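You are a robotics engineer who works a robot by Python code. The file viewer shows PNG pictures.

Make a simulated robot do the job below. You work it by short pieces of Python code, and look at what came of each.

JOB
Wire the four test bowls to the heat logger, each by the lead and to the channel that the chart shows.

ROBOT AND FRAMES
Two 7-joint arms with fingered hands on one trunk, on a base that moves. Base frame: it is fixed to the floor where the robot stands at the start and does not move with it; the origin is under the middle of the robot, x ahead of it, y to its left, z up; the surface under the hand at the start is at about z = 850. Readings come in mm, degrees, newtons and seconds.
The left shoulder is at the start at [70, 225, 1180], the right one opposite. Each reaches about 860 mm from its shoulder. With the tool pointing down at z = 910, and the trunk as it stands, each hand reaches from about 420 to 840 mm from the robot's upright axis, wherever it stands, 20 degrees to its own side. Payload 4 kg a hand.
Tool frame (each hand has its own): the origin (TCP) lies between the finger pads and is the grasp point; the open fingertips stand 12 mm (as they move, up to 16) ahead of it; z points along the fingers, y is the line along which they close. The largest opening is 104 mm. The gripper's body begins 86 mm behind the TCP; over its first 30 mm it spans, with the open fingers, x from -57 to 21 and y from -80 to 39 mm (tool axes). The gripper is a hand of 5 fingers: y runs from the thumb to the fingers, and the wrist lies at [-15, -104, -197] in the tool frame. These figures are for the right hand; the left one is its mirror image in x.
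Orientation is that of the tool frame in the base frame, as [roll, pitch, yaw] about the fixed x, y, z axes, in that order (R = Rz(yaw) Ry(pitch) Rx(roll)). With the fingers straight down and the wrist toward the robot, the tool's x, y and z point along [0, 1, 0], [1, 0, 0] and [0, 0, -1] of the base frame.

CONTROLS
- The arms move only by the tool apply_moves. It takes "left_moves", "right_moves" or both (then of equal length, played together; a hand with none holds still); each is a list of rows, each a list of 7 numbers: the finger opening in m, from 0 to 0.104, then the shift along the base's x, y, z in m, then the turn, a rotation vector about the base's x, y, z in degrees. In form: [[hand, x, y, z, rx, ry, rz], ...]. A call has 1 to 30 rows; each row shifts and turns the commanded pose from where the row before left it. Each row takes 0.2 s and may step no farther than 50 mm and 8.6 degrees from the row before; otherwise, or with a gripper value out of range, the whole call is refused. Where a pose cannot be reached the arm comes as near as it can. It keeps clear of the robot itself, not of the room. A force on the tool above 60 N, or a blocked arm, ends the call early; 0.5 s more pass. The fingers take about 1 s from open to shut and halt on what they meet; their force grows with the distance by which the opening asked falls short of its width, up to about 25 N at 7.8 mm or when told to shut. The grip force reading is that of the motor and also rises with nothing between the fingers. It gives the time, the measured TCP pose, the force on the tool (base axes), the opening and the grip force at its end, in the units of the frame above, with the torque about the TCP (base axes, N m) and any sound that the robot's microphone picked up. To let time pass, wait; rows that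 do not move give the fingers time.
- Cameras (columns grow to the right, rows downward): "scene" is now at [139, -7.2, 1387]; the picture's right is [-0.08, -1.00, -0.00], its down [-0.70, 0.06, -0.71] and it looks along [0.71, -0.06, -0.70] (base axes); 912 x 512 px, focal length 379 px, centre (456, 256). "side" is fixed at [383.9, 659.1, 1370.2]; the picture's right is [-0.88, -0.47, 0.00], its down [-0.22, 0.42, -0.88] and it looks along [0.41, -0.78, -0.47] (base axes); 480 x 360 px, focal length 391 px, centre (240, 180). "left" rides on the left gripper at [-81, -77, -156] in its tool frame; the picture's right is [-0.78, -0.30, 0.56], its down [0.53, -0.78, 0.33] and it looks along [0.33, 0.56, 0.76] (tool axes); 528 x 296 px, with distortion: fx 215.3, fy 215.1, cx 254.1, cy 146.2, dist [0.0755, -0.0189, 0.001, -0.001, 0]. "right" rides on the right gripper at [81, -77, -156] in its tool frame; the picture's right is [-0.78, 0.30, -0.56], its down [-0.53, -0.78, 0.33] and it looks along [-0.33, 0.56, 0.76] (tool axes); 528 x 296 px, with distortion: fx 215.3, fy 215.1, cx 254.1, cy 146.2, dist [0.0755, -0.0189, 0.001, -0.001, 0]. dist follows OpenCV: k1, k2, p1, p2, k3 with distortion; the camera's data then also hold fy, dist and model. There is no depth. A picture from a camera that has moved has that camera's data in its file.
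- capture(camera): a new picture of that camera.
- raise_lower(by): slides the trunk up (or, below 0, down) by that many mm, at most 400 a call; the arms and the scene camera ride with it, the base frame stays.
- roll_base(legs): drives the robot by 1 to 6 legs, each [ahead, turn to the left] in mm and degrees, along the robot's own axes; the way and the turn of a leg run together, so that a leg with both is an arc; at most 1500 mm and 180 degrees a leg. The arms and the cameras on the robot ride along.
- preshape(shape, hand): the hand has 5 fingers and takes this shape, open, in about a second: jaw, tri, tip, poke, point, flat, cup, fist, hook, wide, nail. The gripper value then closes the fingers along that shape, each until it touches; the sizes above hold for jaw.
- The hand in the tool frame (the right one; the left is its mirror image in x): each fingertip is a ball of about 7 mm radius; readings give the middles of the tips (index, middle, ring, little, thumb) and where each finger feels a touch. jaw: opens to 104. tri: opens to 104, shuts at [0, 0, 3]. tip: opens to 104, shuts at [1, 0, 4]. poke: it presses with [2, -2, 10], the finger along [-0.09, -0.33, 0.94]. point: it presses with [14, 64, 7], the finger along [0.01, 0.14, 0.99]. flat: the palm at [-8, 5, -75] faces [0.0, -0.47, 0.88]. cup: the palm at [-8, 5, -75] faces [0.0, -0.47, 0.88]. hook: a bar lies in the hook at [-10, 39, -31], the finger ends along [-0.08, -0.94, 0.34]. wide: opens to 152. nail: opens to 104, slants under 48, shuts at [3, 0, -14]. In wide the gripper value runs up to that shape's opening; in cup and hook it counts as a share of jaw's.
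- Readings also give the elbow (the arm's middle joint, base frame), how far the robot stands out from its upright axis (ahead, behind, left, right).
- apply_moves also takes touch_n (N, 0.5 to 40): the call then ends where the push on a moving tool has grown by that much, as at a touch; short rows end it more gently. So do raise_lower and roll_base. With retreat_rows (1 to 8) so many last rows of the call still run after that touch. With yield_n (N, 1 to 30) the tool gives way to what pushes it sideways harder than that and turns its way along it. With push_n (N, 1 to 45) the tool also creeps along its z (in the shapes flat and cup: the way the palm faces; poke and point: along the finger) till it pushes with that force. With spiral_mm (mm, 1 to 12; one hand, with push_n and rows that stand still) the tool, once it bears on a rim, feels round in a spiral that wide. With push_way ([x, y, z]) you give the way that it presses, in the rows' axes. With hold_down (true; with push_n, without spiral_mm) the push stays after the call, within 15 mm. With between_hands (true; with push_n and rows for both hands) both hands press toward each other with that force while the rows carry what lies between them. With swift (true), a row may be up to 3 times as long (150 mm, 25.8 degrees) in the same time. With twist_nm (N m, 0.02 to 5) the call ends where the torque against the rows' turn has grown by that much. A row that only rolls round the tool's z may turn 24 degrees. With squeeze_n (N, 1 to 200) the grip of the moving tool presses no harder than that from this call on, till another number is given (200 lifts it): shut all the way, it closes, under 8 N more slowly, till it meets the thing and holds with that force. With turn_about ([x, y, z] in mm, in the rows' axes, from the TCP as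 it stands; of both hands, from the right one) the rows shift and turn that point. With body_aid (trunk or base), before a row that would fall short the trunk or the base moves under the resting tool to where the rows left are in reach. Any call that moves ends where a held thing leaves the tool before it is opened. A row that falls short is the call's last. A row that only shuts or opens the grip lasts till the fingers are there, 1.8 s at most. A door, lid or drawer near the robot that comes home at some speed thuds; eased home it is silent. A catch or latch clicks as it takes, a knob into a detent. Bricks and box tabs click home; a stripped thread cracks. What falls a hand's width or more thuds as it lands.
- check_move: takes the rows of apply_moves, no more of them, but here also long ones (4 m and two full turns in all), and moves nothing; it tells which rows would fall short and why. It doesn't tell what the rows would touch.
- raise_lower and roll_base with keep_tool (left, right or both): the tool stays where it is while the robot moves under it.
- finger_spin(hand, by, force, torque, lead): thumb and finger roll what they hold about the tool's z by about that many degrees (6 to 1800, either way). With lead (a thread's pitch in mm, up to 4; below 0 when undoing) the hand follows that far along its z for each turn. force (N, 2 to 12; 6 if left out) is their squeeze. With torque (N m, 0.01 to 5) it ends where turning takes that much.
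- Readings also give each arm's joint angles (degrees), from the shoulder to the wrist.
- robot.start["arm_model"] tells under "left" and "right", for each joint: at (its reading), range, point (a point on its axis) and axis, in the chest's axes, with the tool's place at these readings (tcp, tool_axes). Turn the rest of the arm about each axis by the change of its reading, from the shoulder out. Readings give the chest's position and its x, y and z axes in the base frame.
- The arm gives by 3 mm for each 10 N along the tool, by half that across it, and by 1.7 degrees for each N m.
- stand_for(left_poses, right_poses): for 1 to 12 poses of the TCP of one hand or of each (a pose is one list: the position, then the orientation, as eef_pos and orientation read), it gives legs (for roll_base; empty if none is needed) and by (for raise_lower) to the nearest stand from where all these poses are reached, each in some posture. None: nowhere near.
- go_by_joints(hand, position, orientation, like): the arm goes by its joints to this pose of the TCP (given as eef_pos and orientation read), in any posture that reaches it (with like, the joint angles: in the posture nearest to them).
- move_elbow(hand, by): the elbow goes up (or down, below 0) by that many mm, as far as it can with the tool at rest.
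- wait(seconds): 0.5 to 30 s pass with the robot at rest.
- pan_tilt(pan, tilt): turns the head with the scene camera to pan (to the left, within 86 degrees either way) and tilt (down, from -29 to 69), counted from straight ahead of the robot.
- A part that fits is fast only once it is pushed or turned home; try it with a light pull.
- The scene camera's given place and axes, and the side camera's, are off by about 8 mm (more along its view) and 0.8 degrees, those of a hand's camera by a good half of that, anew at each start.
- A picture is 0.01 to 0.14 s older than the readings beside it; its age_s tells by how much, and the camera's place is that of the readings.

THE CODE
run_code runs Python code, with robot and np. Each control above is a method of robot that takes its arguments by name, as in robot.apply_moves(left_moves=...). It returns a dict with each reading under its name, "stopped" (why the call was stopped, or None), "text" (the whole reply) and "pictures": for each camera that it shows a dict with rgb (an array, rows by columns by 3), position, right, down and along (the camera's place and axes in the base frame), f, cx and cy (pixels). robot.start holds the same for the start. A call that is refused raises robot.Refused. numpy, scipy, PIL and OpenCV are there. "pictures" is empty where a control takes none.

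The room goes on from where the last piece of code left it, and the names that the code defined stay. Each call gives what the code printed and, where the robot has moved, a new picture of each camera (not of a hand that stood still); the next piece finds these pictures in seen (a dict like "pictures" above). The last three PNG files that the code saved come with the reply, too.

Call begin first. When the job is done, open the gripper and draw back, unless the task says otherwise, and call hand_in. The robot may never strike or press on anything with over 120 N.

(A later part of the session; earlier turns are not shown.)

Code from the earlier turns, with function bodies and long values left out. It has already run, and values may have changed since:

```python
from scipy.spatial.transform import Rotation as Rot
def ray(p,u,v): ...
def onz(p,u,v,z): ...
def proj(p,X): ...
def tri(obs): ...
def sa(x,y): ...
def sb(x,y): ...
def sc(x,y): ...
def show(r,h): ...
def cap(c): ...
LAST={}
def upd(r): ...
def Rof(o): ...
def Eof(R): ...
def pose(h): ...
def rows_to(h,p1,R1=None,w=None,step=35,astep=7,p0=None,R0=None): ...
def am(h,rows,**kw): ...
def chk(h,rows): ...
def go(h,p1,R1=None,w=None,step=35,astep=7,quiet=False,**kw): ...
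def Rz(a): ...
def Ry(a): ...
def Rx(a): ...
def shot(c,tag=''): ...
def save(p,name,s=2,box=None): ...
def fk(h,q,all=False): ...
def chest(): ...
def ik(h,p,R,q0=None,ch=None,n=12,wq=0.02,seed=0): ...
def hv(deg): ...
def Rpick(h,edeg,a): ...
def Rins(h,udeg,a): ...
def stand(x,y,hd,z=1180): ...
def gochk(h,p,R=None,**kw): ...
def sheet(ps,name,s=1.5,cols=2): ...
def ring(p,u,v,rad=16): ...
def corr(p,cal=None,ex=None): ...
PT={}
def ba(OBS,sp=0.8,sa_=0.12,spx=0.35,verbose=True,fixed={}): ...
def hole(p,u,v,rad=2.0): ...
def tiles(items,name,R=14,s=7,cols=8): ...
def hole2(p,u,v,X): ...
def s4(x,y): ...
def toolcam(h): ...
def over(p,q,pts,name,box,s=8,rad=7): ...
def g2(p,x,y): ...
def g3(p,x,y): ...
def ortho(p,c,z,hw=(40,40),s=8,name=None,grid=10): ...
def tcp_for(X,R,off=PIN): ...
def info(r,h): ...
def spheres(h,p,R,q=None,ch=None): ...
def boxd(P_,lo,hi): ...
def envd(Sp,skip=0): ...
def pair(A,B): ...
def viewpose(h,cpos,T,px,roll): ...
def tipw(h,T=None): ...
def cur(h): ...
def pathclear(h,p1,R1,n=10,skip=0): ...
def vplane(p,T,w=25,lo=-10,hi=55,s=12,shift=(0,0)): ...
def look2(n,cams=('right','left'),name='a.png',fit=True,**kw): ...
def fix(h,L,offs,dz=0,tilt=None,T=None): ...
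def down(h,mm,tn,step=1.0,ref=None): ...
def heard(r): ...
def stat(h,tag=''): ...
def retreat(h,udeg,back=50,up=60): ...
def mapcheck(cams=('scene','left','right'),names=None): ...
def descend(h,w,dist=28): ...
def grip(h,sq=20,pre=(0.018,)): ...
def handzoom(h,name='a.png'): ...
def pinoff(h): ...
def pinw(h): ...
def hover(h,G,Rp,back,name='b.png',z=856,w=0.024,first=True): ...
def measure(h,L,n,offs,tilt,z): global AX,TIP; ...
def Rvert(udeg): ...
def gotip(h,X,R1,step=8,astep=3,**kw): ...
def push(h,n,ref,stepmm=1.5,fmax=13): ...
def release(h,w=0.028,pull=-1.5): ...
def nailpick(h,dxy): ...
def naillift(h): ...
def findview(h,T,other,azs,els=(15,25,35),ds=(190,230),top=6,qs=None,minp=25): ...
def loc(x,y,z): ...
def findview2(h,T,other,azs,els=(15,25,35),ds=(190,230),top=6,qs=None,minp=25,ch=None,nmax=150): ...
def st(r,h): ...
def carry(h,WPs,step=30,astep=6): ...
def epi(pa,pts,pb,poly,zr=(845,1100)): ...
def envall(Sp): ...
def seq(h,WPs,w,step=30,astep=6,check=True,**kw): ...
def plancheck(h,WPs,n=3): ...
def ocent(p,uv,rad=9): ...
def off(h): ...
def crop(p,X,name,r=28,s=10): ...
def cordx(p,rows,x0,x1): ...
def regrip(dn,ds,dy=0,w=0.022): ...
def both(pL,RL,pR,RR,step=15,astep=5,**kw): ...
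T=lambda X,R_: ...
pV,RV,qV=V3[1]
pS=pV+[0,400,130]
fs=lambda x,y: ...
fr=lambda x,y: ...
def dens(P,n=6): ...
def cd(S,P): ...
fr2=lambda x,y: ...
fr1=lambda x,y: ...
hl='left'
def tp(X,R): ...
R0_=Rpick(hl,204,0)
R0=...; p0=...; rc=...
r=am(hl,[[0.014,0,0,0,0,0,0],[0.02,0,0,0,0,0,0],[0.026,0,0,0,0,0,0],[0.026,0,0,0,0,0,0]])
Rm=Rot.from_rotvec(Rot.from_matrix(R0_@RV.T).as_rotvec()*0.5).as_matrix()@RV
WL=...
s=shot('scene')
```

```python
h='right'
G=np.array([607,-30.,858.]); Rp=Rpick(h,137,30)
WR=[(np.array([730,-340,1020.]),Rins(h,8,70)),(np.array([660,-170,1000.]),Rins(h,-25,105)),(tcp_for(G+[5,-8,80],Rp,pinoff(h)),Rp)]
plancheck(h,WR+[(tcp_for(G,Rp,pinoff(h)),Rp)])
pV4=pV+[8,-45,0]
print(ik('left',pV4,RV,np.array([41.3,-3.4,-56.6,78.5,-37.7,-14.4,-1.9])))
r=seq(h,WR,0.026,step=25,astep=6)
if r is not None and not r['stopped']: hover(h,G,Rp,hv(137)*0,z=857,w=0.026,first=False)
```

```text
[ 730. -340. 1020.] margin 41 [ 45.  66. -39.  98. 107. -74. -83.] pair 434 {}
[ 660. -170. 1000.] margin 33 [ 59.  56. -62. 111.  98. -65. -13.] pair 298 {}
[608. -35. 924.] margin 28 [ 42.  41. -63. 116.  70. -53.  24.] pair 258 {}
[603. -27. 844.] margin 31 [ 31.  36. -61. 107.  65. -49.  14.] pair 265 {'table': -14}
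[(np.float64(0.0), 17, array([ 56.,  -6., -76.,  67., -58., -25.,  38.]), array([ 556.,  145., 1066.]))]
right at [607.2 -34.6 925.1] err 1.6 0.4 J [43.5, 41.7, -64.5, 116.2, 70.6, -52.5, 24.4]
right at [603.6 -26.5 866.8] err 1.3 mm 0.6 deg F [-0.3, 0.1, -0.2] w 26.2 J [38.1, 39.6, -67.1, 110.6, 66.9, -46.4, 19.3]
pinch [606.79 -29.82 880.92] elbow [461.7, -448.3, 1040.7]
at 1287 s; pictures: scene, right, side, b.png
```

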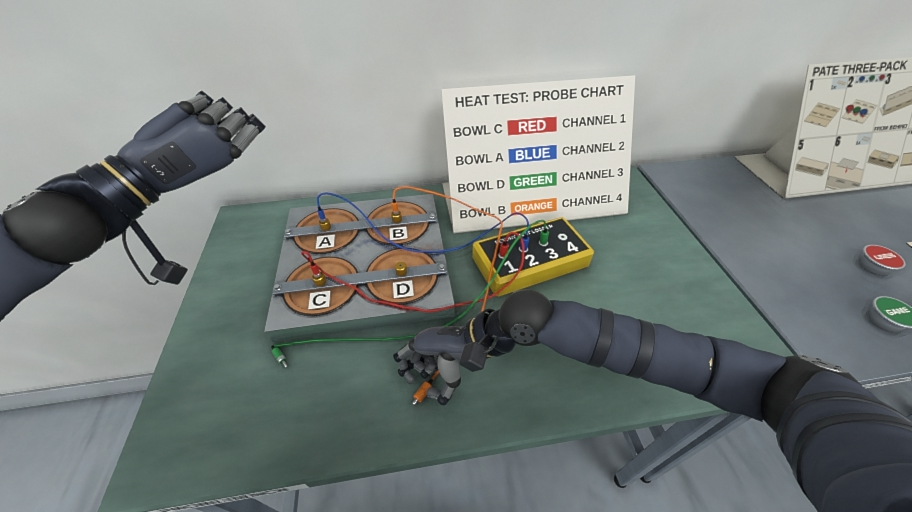

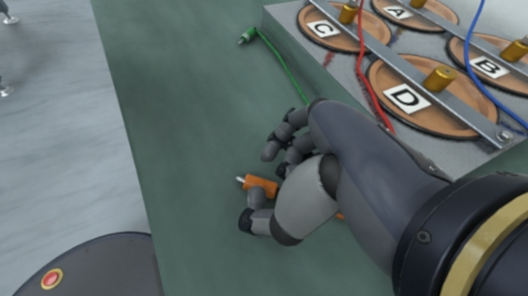

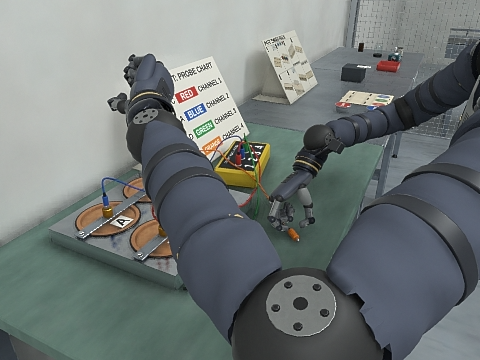

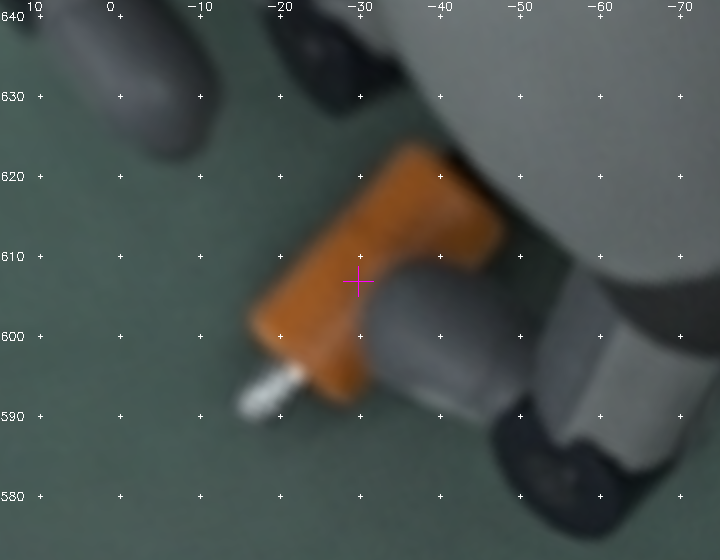

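```python
nailpick(h,(2.8,-2.4))
t=LAST.get(h+'_touch')
if t and t[0] and t[4] and -14.8<(t[0][2]+t[4][2])/2<-8.5: naillift(h); print(LAST[h+'_gripper_width'])
```

```text
STOP stopped in row 13 (right hand): the force on the tool changed by as much as was asked; the commanded pose now lies on the row's line, as far along as the tool got
[610.29 -31.19 858.52] [None, None, None, None, [-2.3, -22.0, -7.3]] [0.1, -0.2, 0.6]
[611.58 -31.6  857.82] 10.3 4.2 [[3.1, 7.7, -13.2], None, None, None, [2.2, -9.5, -14.2]] [-0.1, -0.4, 3.4]
10.1 [[2.1, 8.5, -12.8], None, None, None, [2.4, -7.6, -14.8]] [0.4, 0.0, 2.2]
5.0 [[2.5, 7.0, -13.2], None, None, None, [2.0, -7.9, -14.9]] [-0.5, -0.2, 0.7]
8.7 [[2.9, 5.7, -12.3], None, None, None, [3.2, -9.1, -15.1]] [-0.3, -0.1, 0.3]
9.2 [[3.3, 5.9, -13.0], None, None, None, [3.3, -7.9, -14.9]] [0.1, -0.5, 0.4]
8.6
at 1297 s; pictures: scene, right, side, b.png, a.png
```

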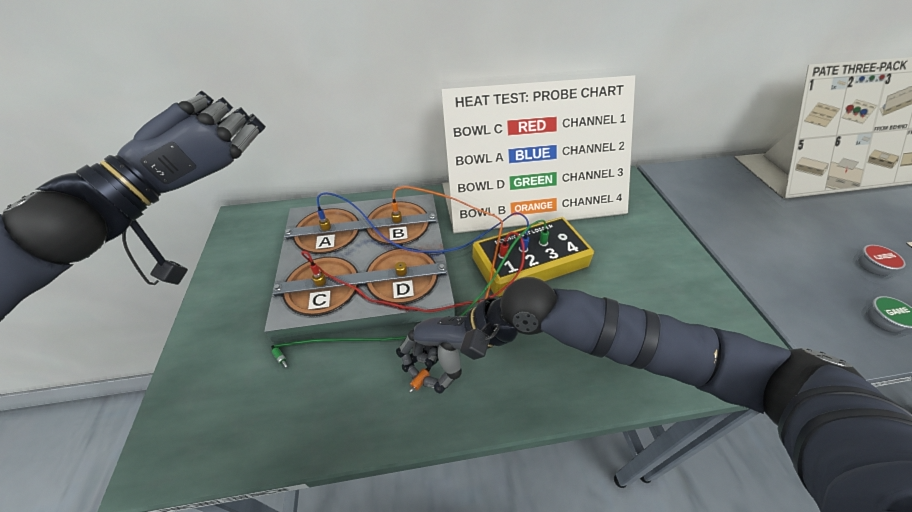

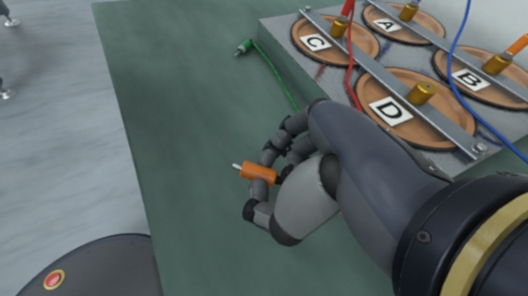

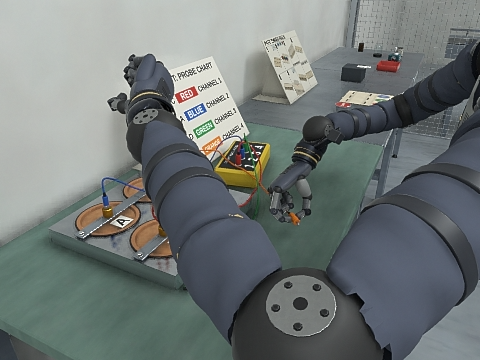

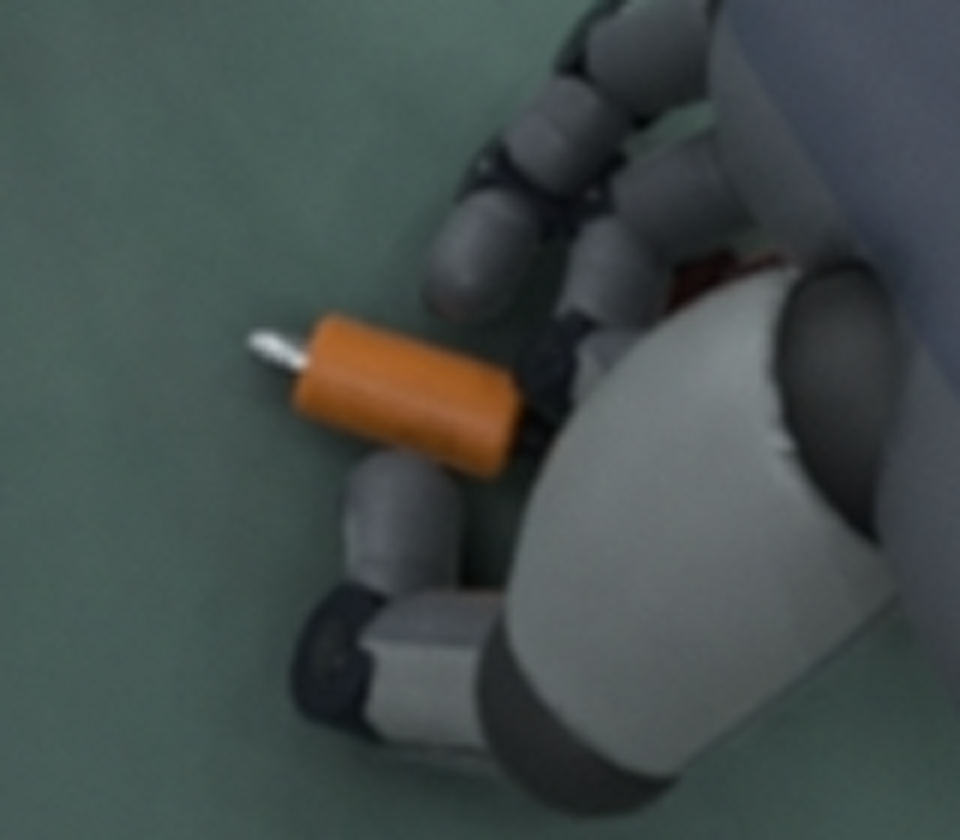

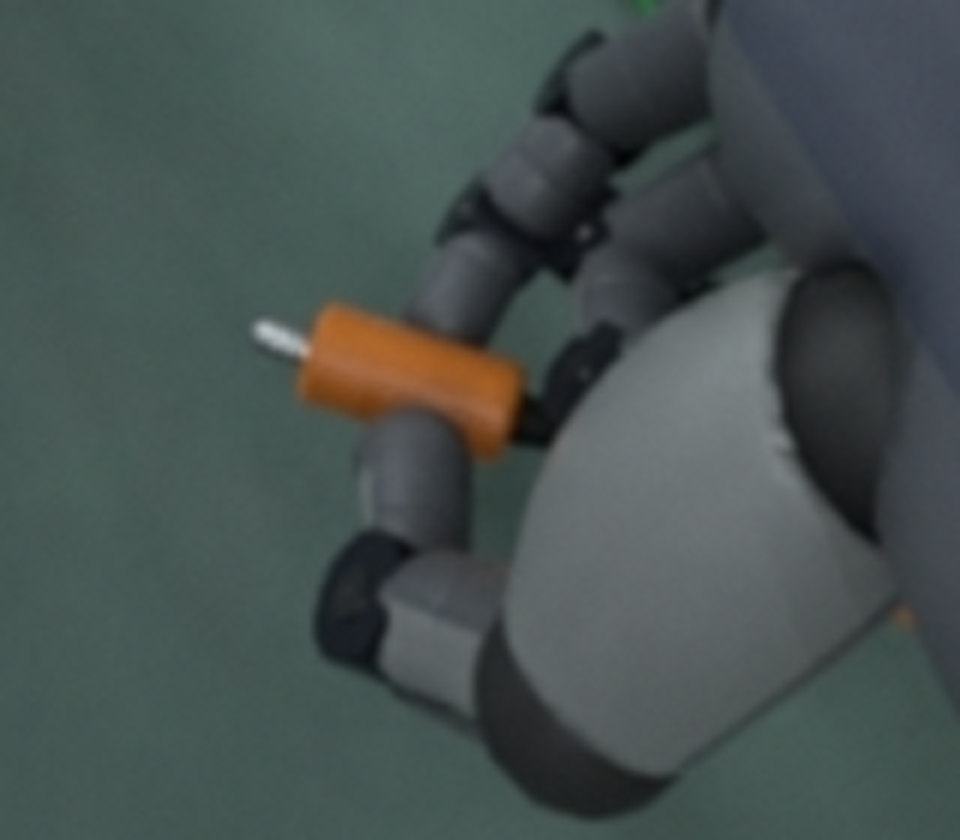

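```python
r=am(h,[[0.0,0,0,0,0,0,0]]*5,squeeze_n=22); st(r,h)
r=upd(robot.wait(seconds=1)); st(r,h)
```

```text
t 1297.9 w 8.0 gf 10.2 [[4.3, 6.0, -13.0], None, None, None, [2.5, -8.1, -15.2]] F [0.7, 0.7, 0.2] []
t 1298.9 w 8.0 gf 10.3 [[3.9, 6.2, -13.6], None, None, None, [2.3, -7.8, -14.4]] F [0.5, 0.4, 1.2] []
at 1299 s; pictures: scene, side
```

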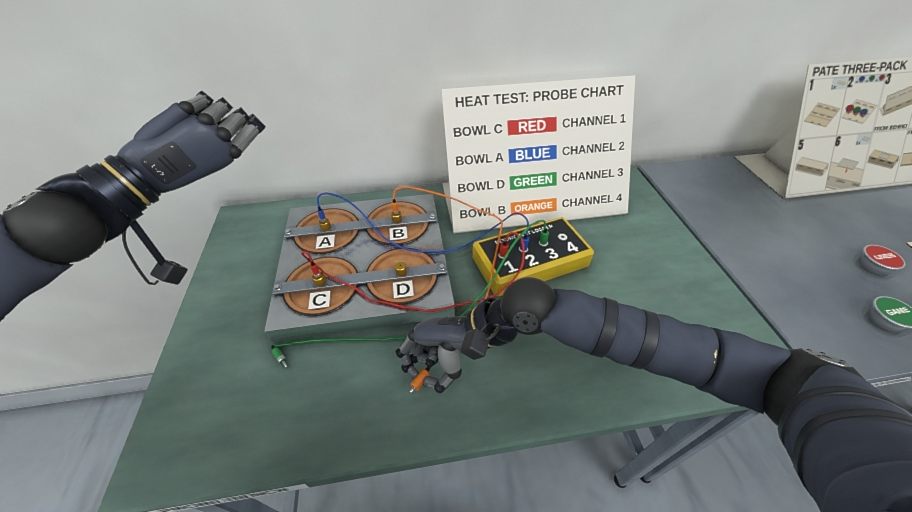

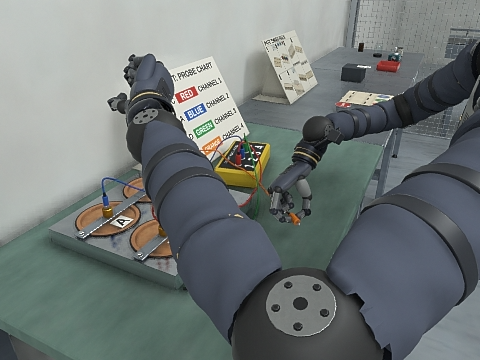

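```python
AX=np.array([np.cos(np.radians(30)),0,np.sin(np.radians(30))]); TIP=np.array([3,-1.5,-13.5])+26.5*AX
WP=[(np.array([595,-120,905.]),Rins(h,-25,112)),(np.array([620,-240,915.]),Rins(h,-10,100)),(np.array([680,-330,925.]),Rins(h,0,85)),(np.array([755,-375,945.]),Rins(h,12,60)),(np.array([835,-380,955.]),Rins(h,25,36)),(PT['ch4']+[-5,-8,40],Rvert(25)),(PT['ch4']+[0,0,16],Rvert(25))]
plancheck(h,[(X-R@TIP,R) for X,R in WP])
ok=carry(h,WP[:3],step=12,astep=3)
s=shot('scene'); save(s,'a.png',3,(170,170,640,440))
```

```text
[ 617. -129.  895.] margin 33 [ 42.  49. -60. 109.  89. -59. -14.] pair 288 {'table': 26}
[ 645. -243.  910.] margin 36 [ 44.  60. -57. 104. 101. -67. -46.] pair 352 {'table': 36}
[ 706. -328.  927.] margin 43 [ 45.  63. -51.  93. 105. -71. -74.] pair 412 {}
[ 777. -369.  958.] margin 43 [  36.   59.  -30.   85.  104.  -72. -105.] pair 455 {}
[ 848. -372.  976.] margin 31 [  38.   44.  -15.   65.  104.  -81. -141.] pair 442 {}
[ 884. -347.  961.] margin 23 [  40.   36.  -12.   57.  100.  -80. -149.] pair 434 {}
[ 889. -339.  937.] margin 20 [  40.   34.  -12.   54.   98.  -79. -152.] pair 432 {'logger': 24}
t 1304.9 w 8.0 gf 10.0 [[4.2, 6.2, -13.1], None, None, None, [3.0, -8.0, -14.7]] F [-0.5, 0.4, 0.0] []
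tip [ 679.91 -330.42  925.28] J [46.4, 64.1, -53.0, 93.8, 105.6, -69.7, -73.4]
at 1305 s; pictures: scene, right, side, a.png
```

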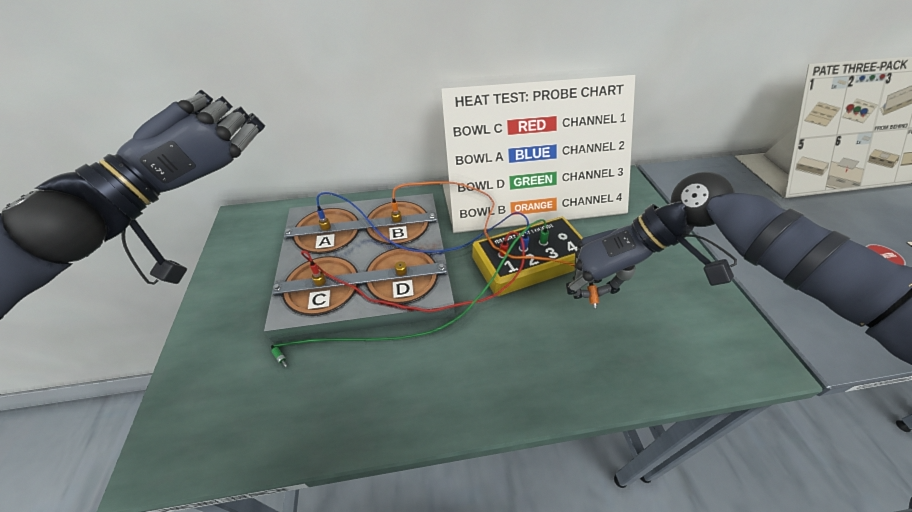

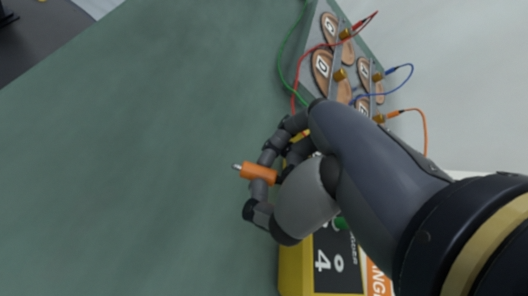

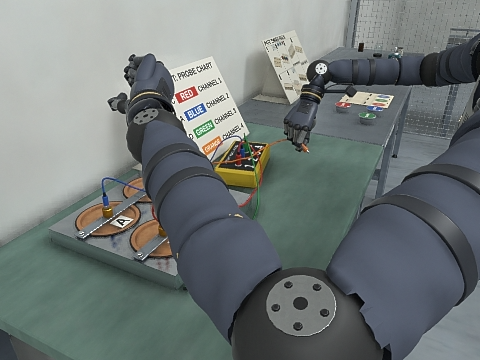

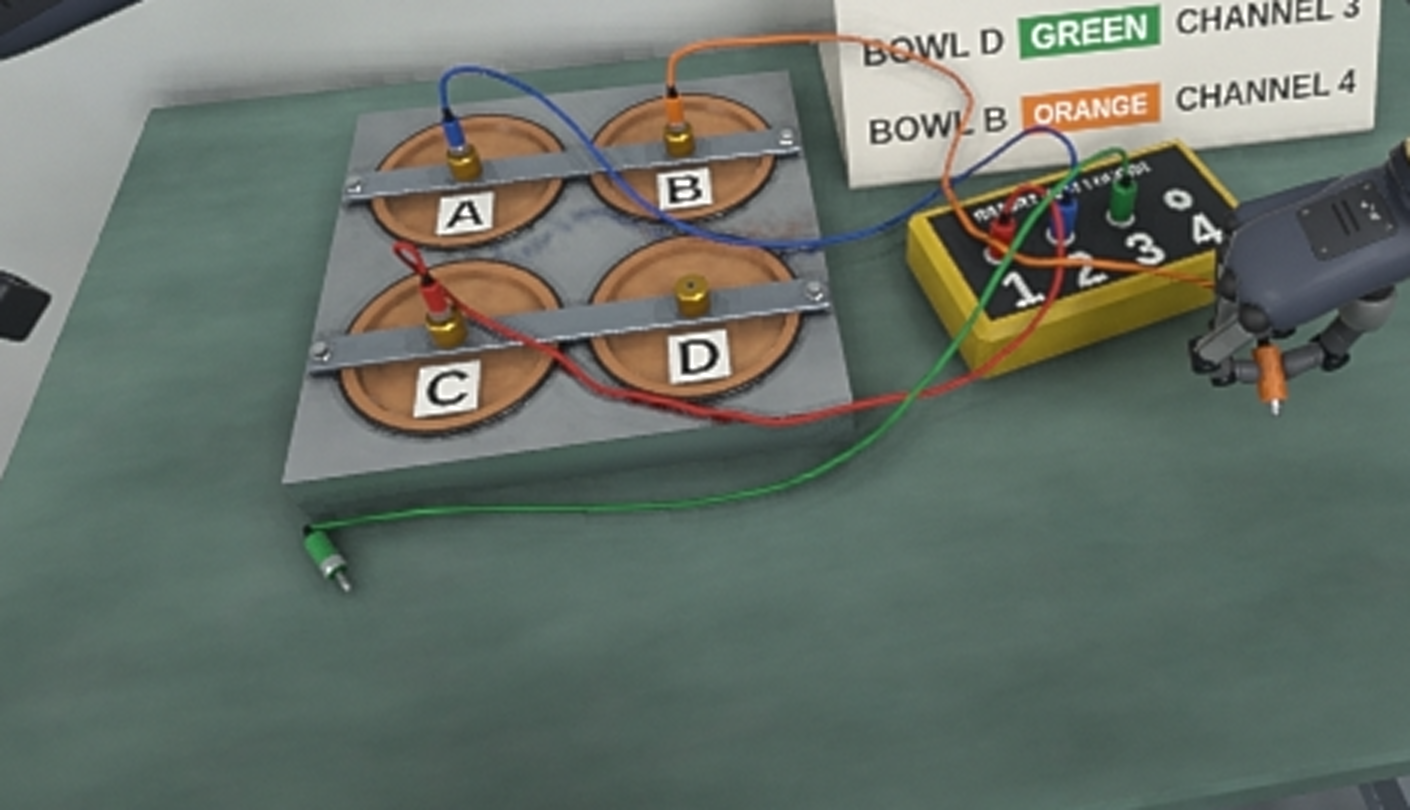

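```python
ok=carry(h,WP[3:5],step=10,astep=3)
if ok: ok=carry(h,WP[5:],step=8,astep=3)
s=shot('scene'); save(s,'a.png',5,(380,160,660,330))
WV=[(pV4+[0,290,110],RV),(pV4+[0,130,55],RV),(pV4,RV)]
plancheck('left',WV)
```

```text
t 1309.4 w 8.0 gf 9.1 [[3.5, 5.7, -13.7], None, None, None, [3.6, -7.7, -14.4]] F [0.9, 0.1, 0.0] []
tip [ 832.26 -378.31  954.32] J [44.0, 53.7, -37.0, 66.2, 121.4, -70.8, -144.6]
t 1311.9 w 8.0 gf 9.6 [[3.6, 5.9, -14.3], None, None, None, [3.0, -7.7, -14.8]] F [-0.5, -0.4, 0.8] []
tip [ 878.71 -346.84  914.38] J [45.4, 43.4, -36.6, 53.2, 121.6, -69.0, -156.6]
[ 865.   18. 1177.] margin 36 [ 48.  36. -48. 107.  23. -14. -35.] pair 344 {}
[ 865. -142. 1122.] margin 39 [ 55.  16. -69.  93. -32. -22.  15.] pair 180 {}
[ 865. -272. 1067.] margin 18 [ 59.  -5. -82.  67. -56. -28.  42.] pair 50 {}
at 1312 s; pictures: scene, right, side, a.png
```

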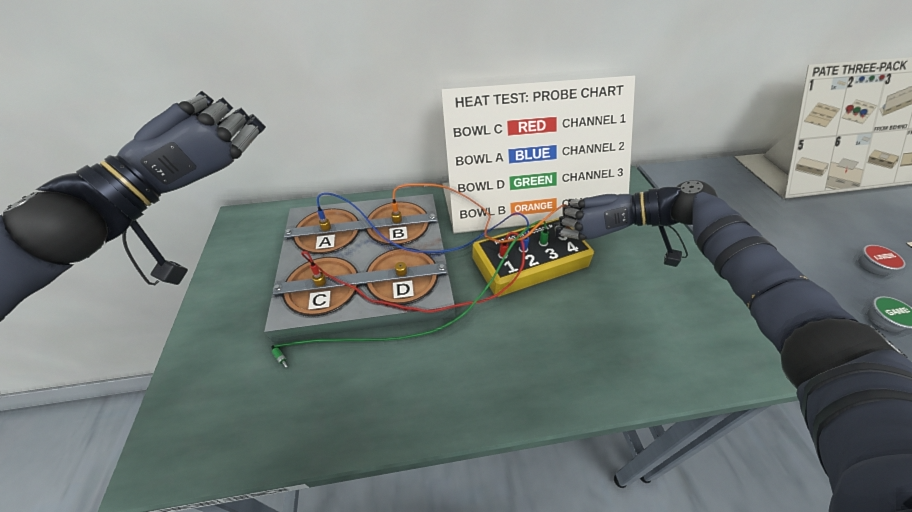

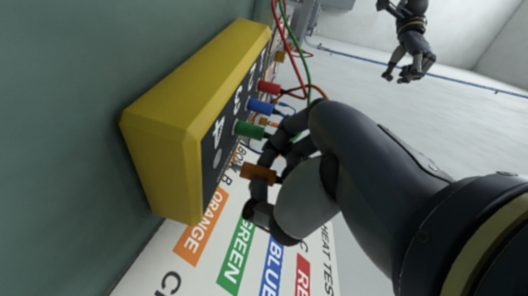

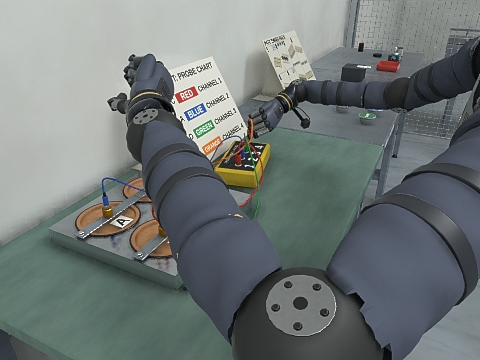

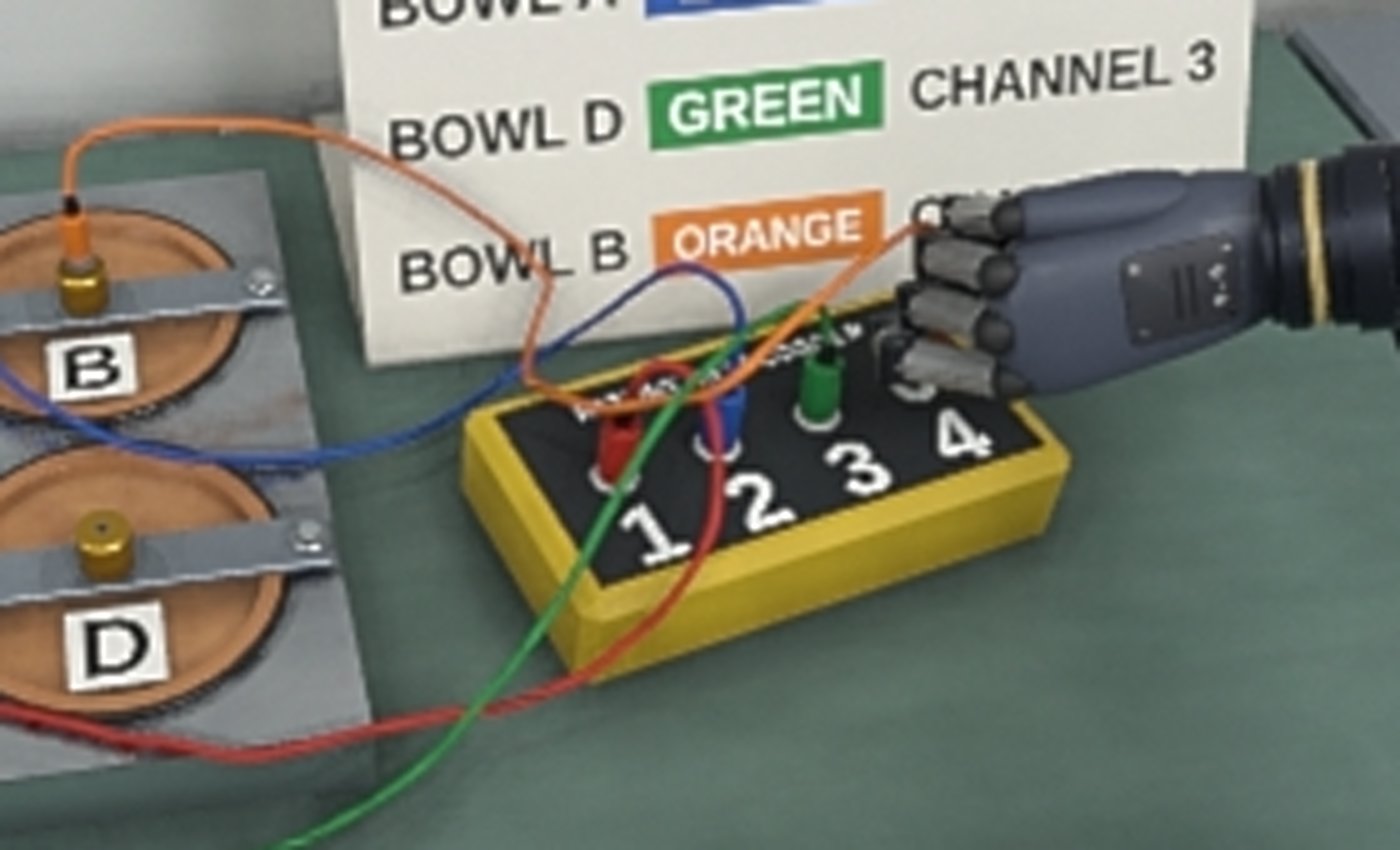

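```python
seq('left',WV,0.02,step=25,astep=6)
L=look2('ch4')
```

```text
left at [ 863.9 -273.1 1063.8] err 4.1 0.2 J [61.1, -4.8, -85.0, 67.4, -55.9, -30.1, 45.4]
right shift px [1.44 0.7 ] right [ 0.8  -0.61  0.  ]
left shift px [-1.86  1.44] right [-0.66 -0.75 -0.  ]
at 1318 s; pictures: scene, left, side, a.png
```

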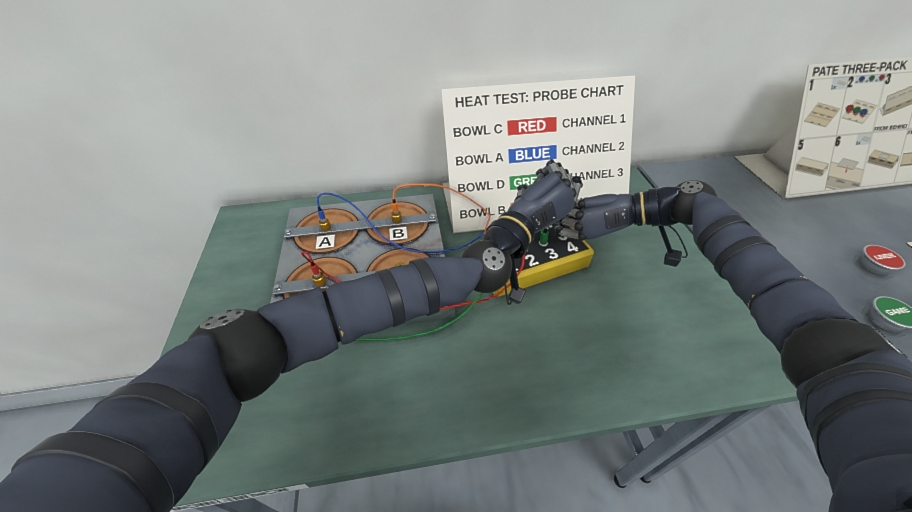

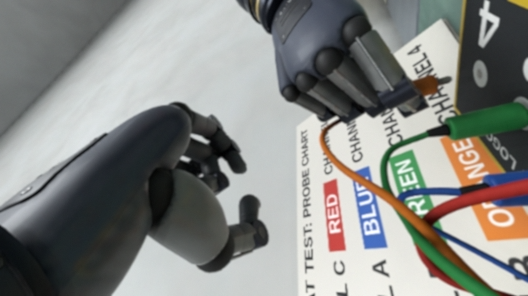

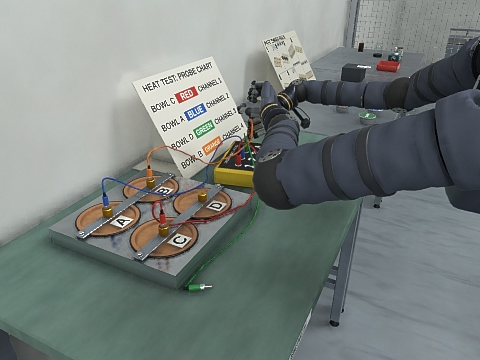

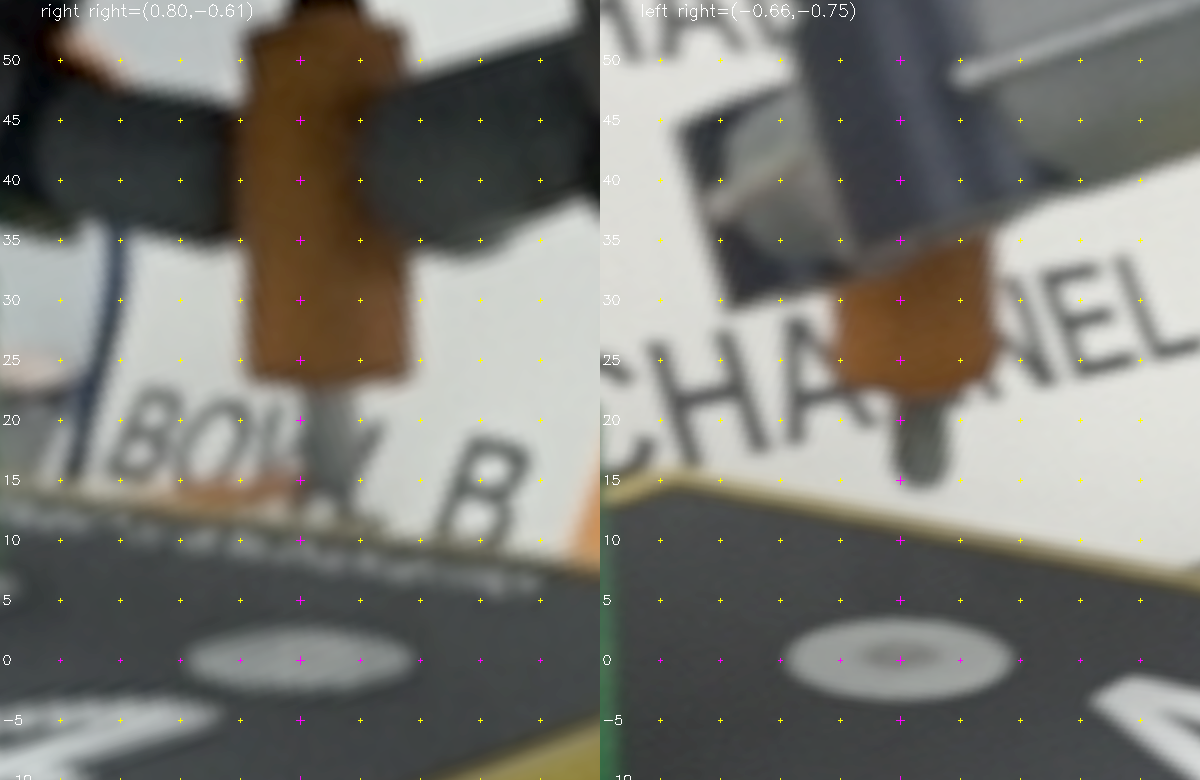

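```python
measure(h,L,'ch4',{'right':2.6,'left':1.7},{'right':-0.9,'left':-1.8},14.3)
gotip(h,PT['ch4']+[0,0,5],Rvert(25),step=3,astep=2)
L=look2('ch4')
```

```text
TIP [28.18 -3.39 -0.88] AX [ 0.88 -0.03  0.48] a 28.45143644574939
tip err [-0.71  0.28  1.09] touch [[3.9, 6.1, -14.7], None, None, None, [3.1, -8.0, -14.6]] gf 9.5 J [43.7, 42.5, -35.3, 52.5, 122.9, -68.4, -158.2]
right shift px [1.29 1.8 ] right [ 0.78 -0.62  0.  ]
left shift px [-1.68  1.66] right [-0.66 -0.75 -0.  ]
at 1320 s; pictures: scene, right, side, a.png
```

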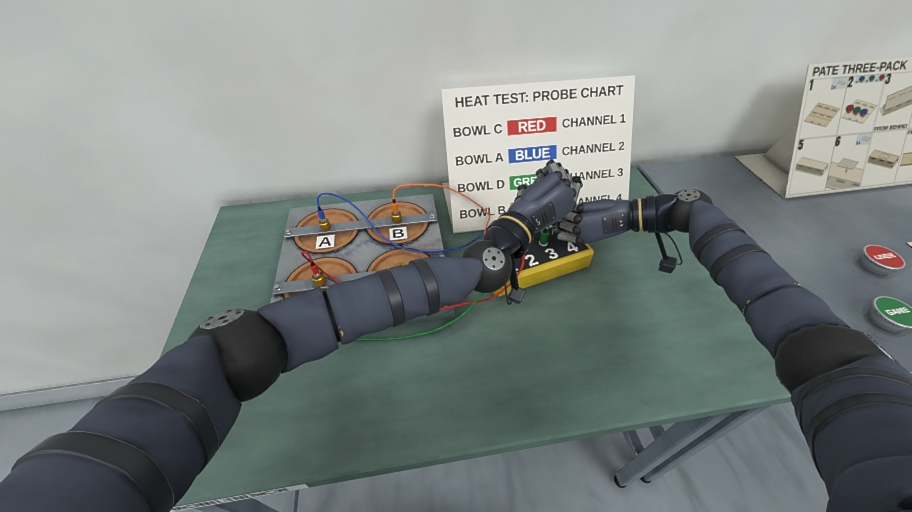

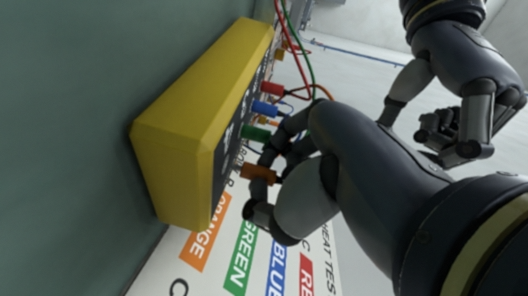

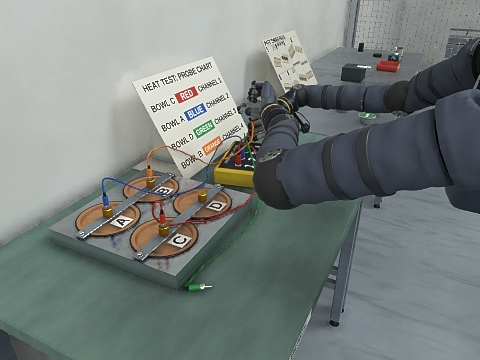

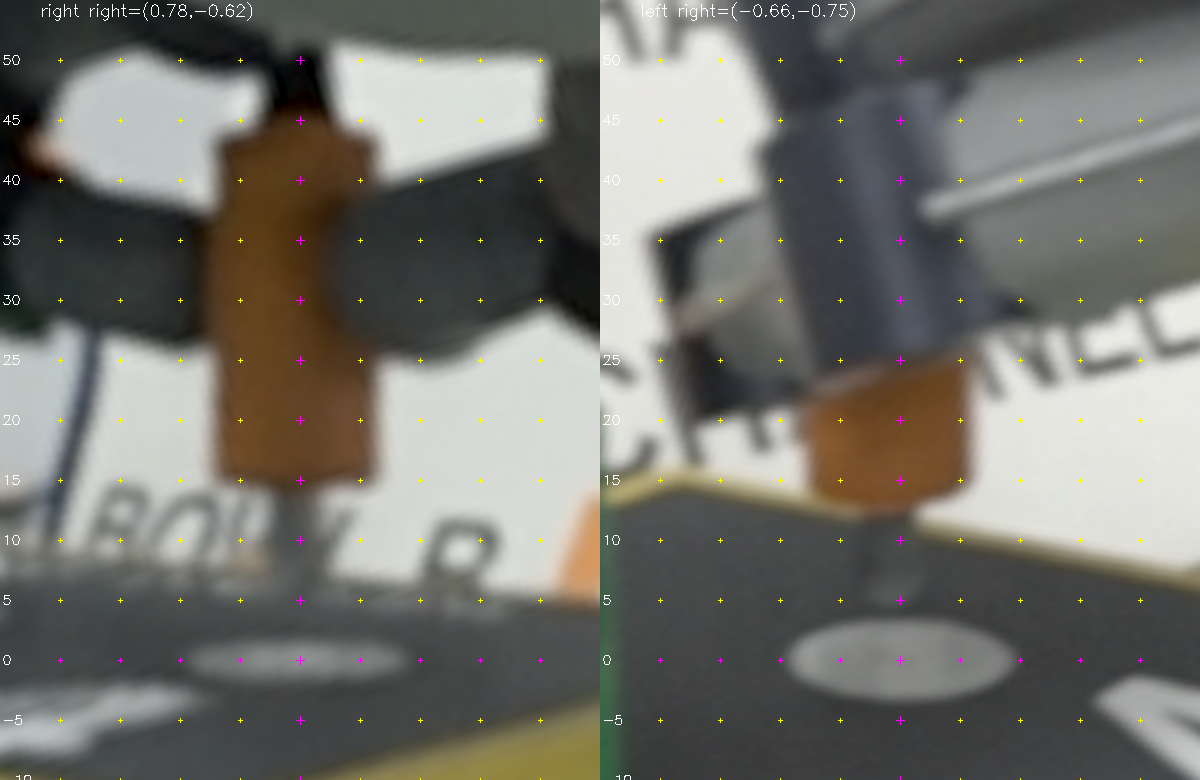

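```python
fix(h,L,{'right':0.0,'left':-1.05},dz=-1.5)
L=look2('ch4')
```

```text
shift [-0.65 -0.82] turn [0, 0, 0]
right shift px [1.84 1.72] right [ 0.78 -0.62  0.  ]
left shift px [-1.67  1.8 ] right [-0.66 -0.75 -0.  ]
at 1321 s; pictures: scene, side, a.png
```

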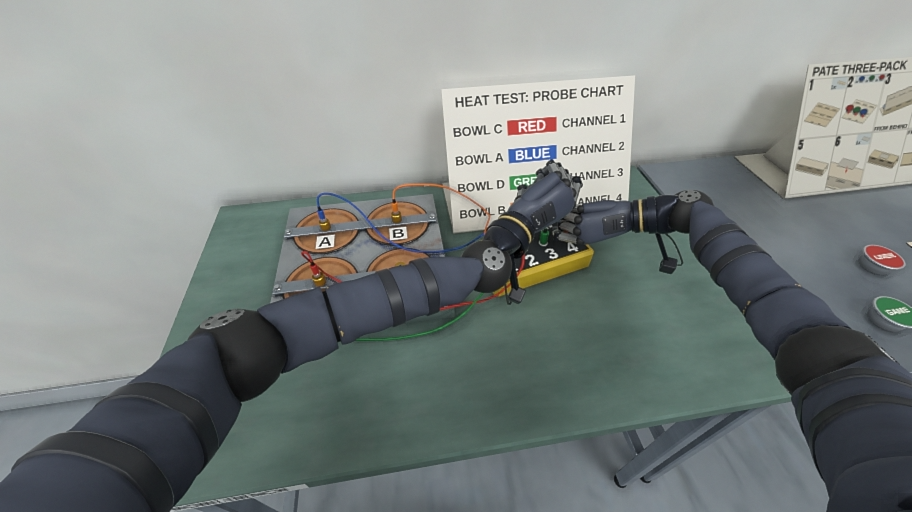

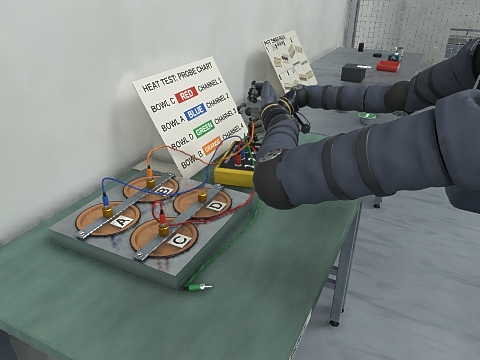

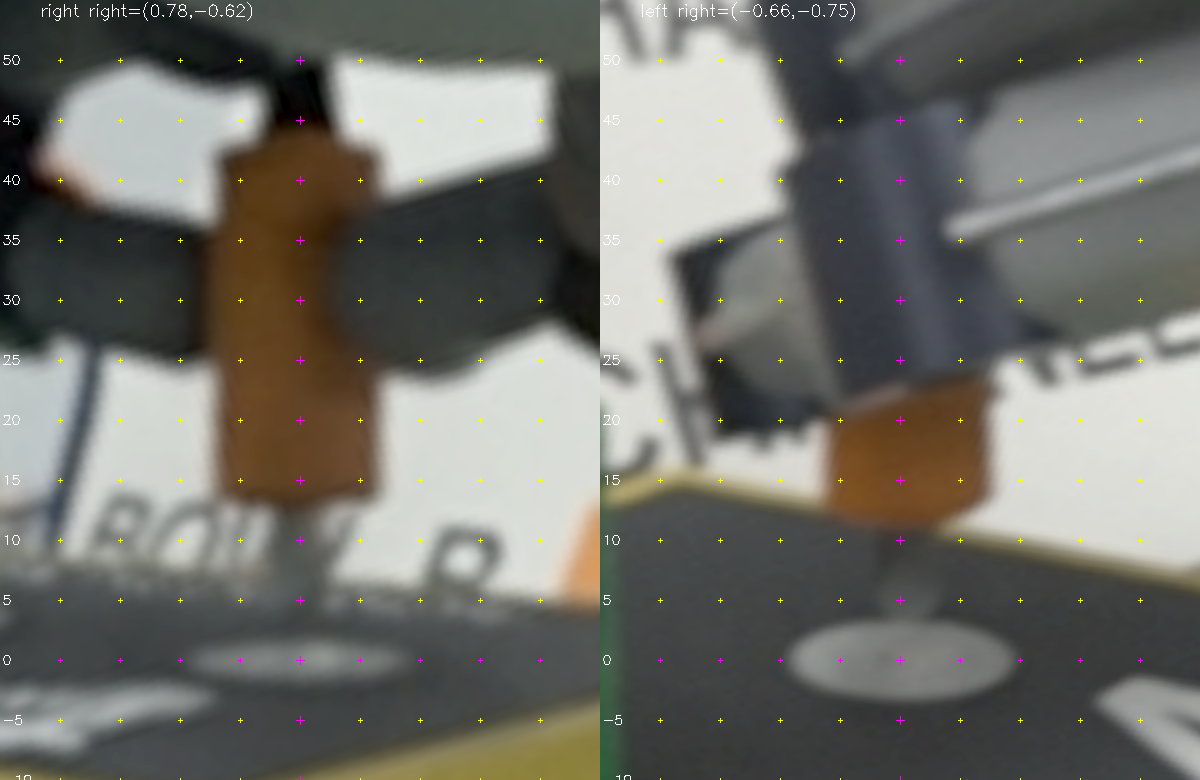

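```python
down(h,11,3.5,ref='ch4')
L=look2('ch4',fit=False)
```

```text
STOP stopped in row 10 (right hand): the force on the tool changed by as much as was asked; the commanded pose now lies on the row's line, as far along as the tool got
tip [-0.77 -1.5  -2.6 ] F [-0.79, 0.71, 0.53] M [0.0, 0.02, 0.02] w 6.8 9.8 touch [[3.6, 6.1, -13.6], None, None, None, [3.6, -7.9, -15.1]] []
right shift px [0. 0.] right [ 0.78 -0.62  0.  ]
left shift px [0. 0.] right [-0.66 -0.75 -0.  ]
at 1324 s; pictures: scene, right, side, a.png
```

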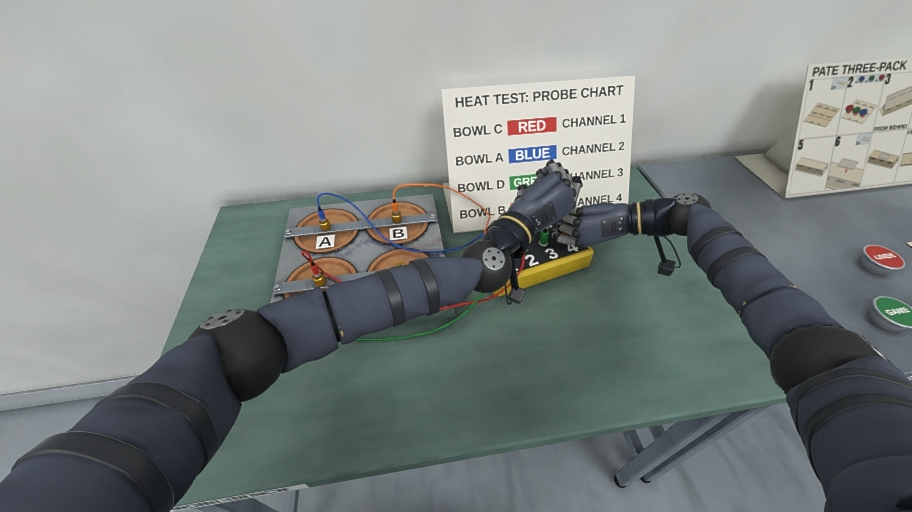

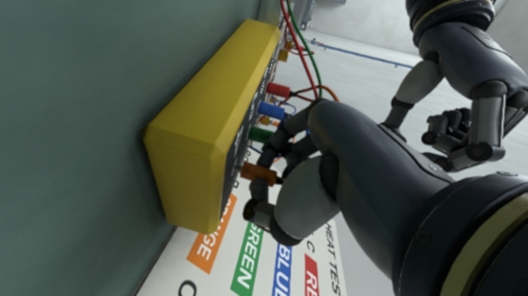

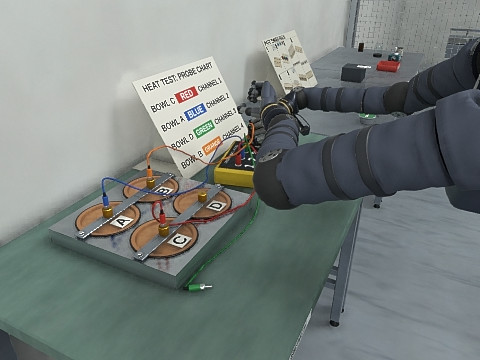

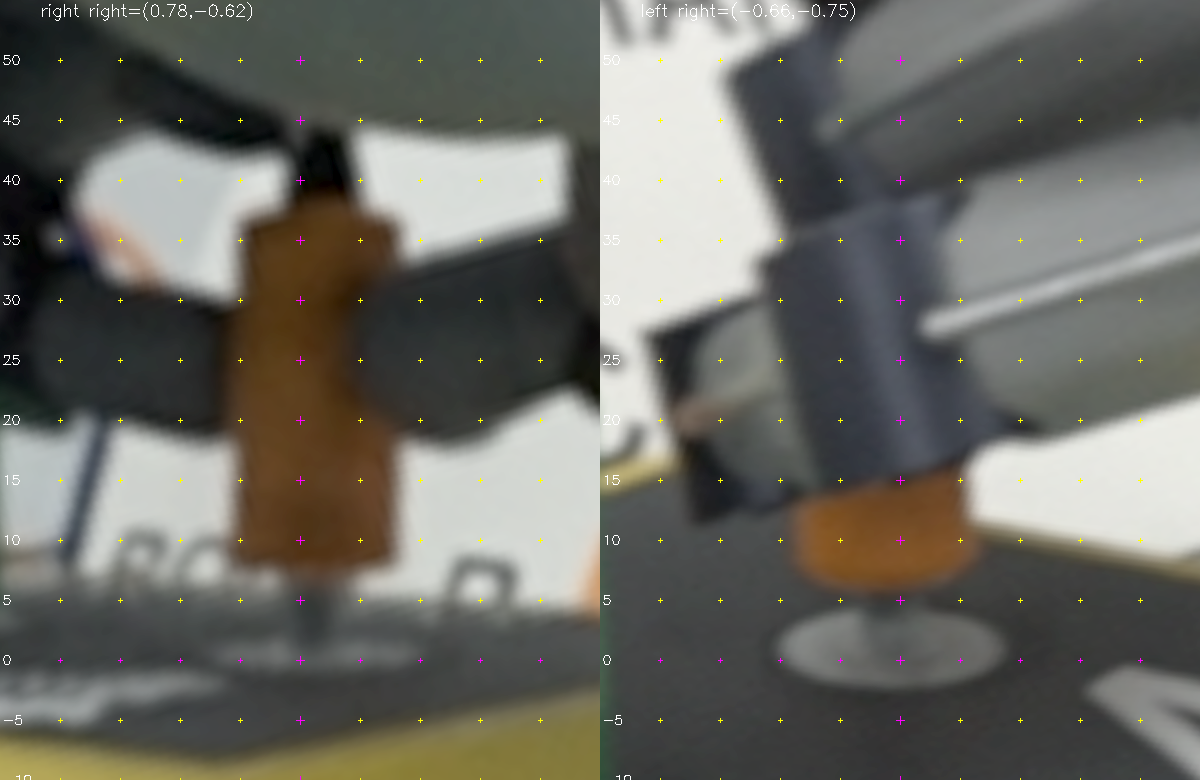

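```python
push(h,12,'ch4',fmax=13.5)
L=look2('ch4',fit=False)
```

```text
tip [-1.5 -0.4 -3.6] F [-0.14, 1.42, 2.07] w 6.7 21.7 [[4.2, 6.3, -13.0], [2.8, -7.7, -13.9]] []
tip [-2.1 -0.  -4. ] F [0.05, 0.96, 4.54] w 6.6 21.9 [[3.8, 6.0, -12.7], [3.0, -7.5, -14.1]] []
tip [-0.7 -0.7 -3.9] F [-0.62, 0.71, 4.99] w 7.0 21.2 [[3.1, 6.3, -14.1], [2.3, -8.2, -13.6]] []
tip [-0.8 -0.4 -4.8] F [-0.29, 0.8, 6.78] w 7.0 21.8 [[3.2, 6.0, -14.1], [2.9, -7.9, -13.8]] []
tip [-1.6 -0.2 -6.2] F [0.09, 0.59, 7.8] w 7.1 22.0 [[3.3, 5.9, -14.4], [1.6, -8.1, -13.6]] []
tip [-0.5  0.4 -6.5] F [-0.76, 1.58, 9.08] w 7.2 22.1 [[3.0, 5.0, -13.9], [2.4, -8.4, -14.0]] []
tip [ 0.4  0.9 -8.8] F [0.03, 0.29, 7.37] w 7.2 21.9 [[3.0, 5.5, -14.2], [3.1, -7.2, -14.1]] ['heard: snap']
right shift px [0. 0.] right [ 0.78 -0.63  0.  ]
left shift px [0. 0.] right [-0.66 -0.76 -0.  ]
at 1333 s; pictures: scene, right, side, a.png
```

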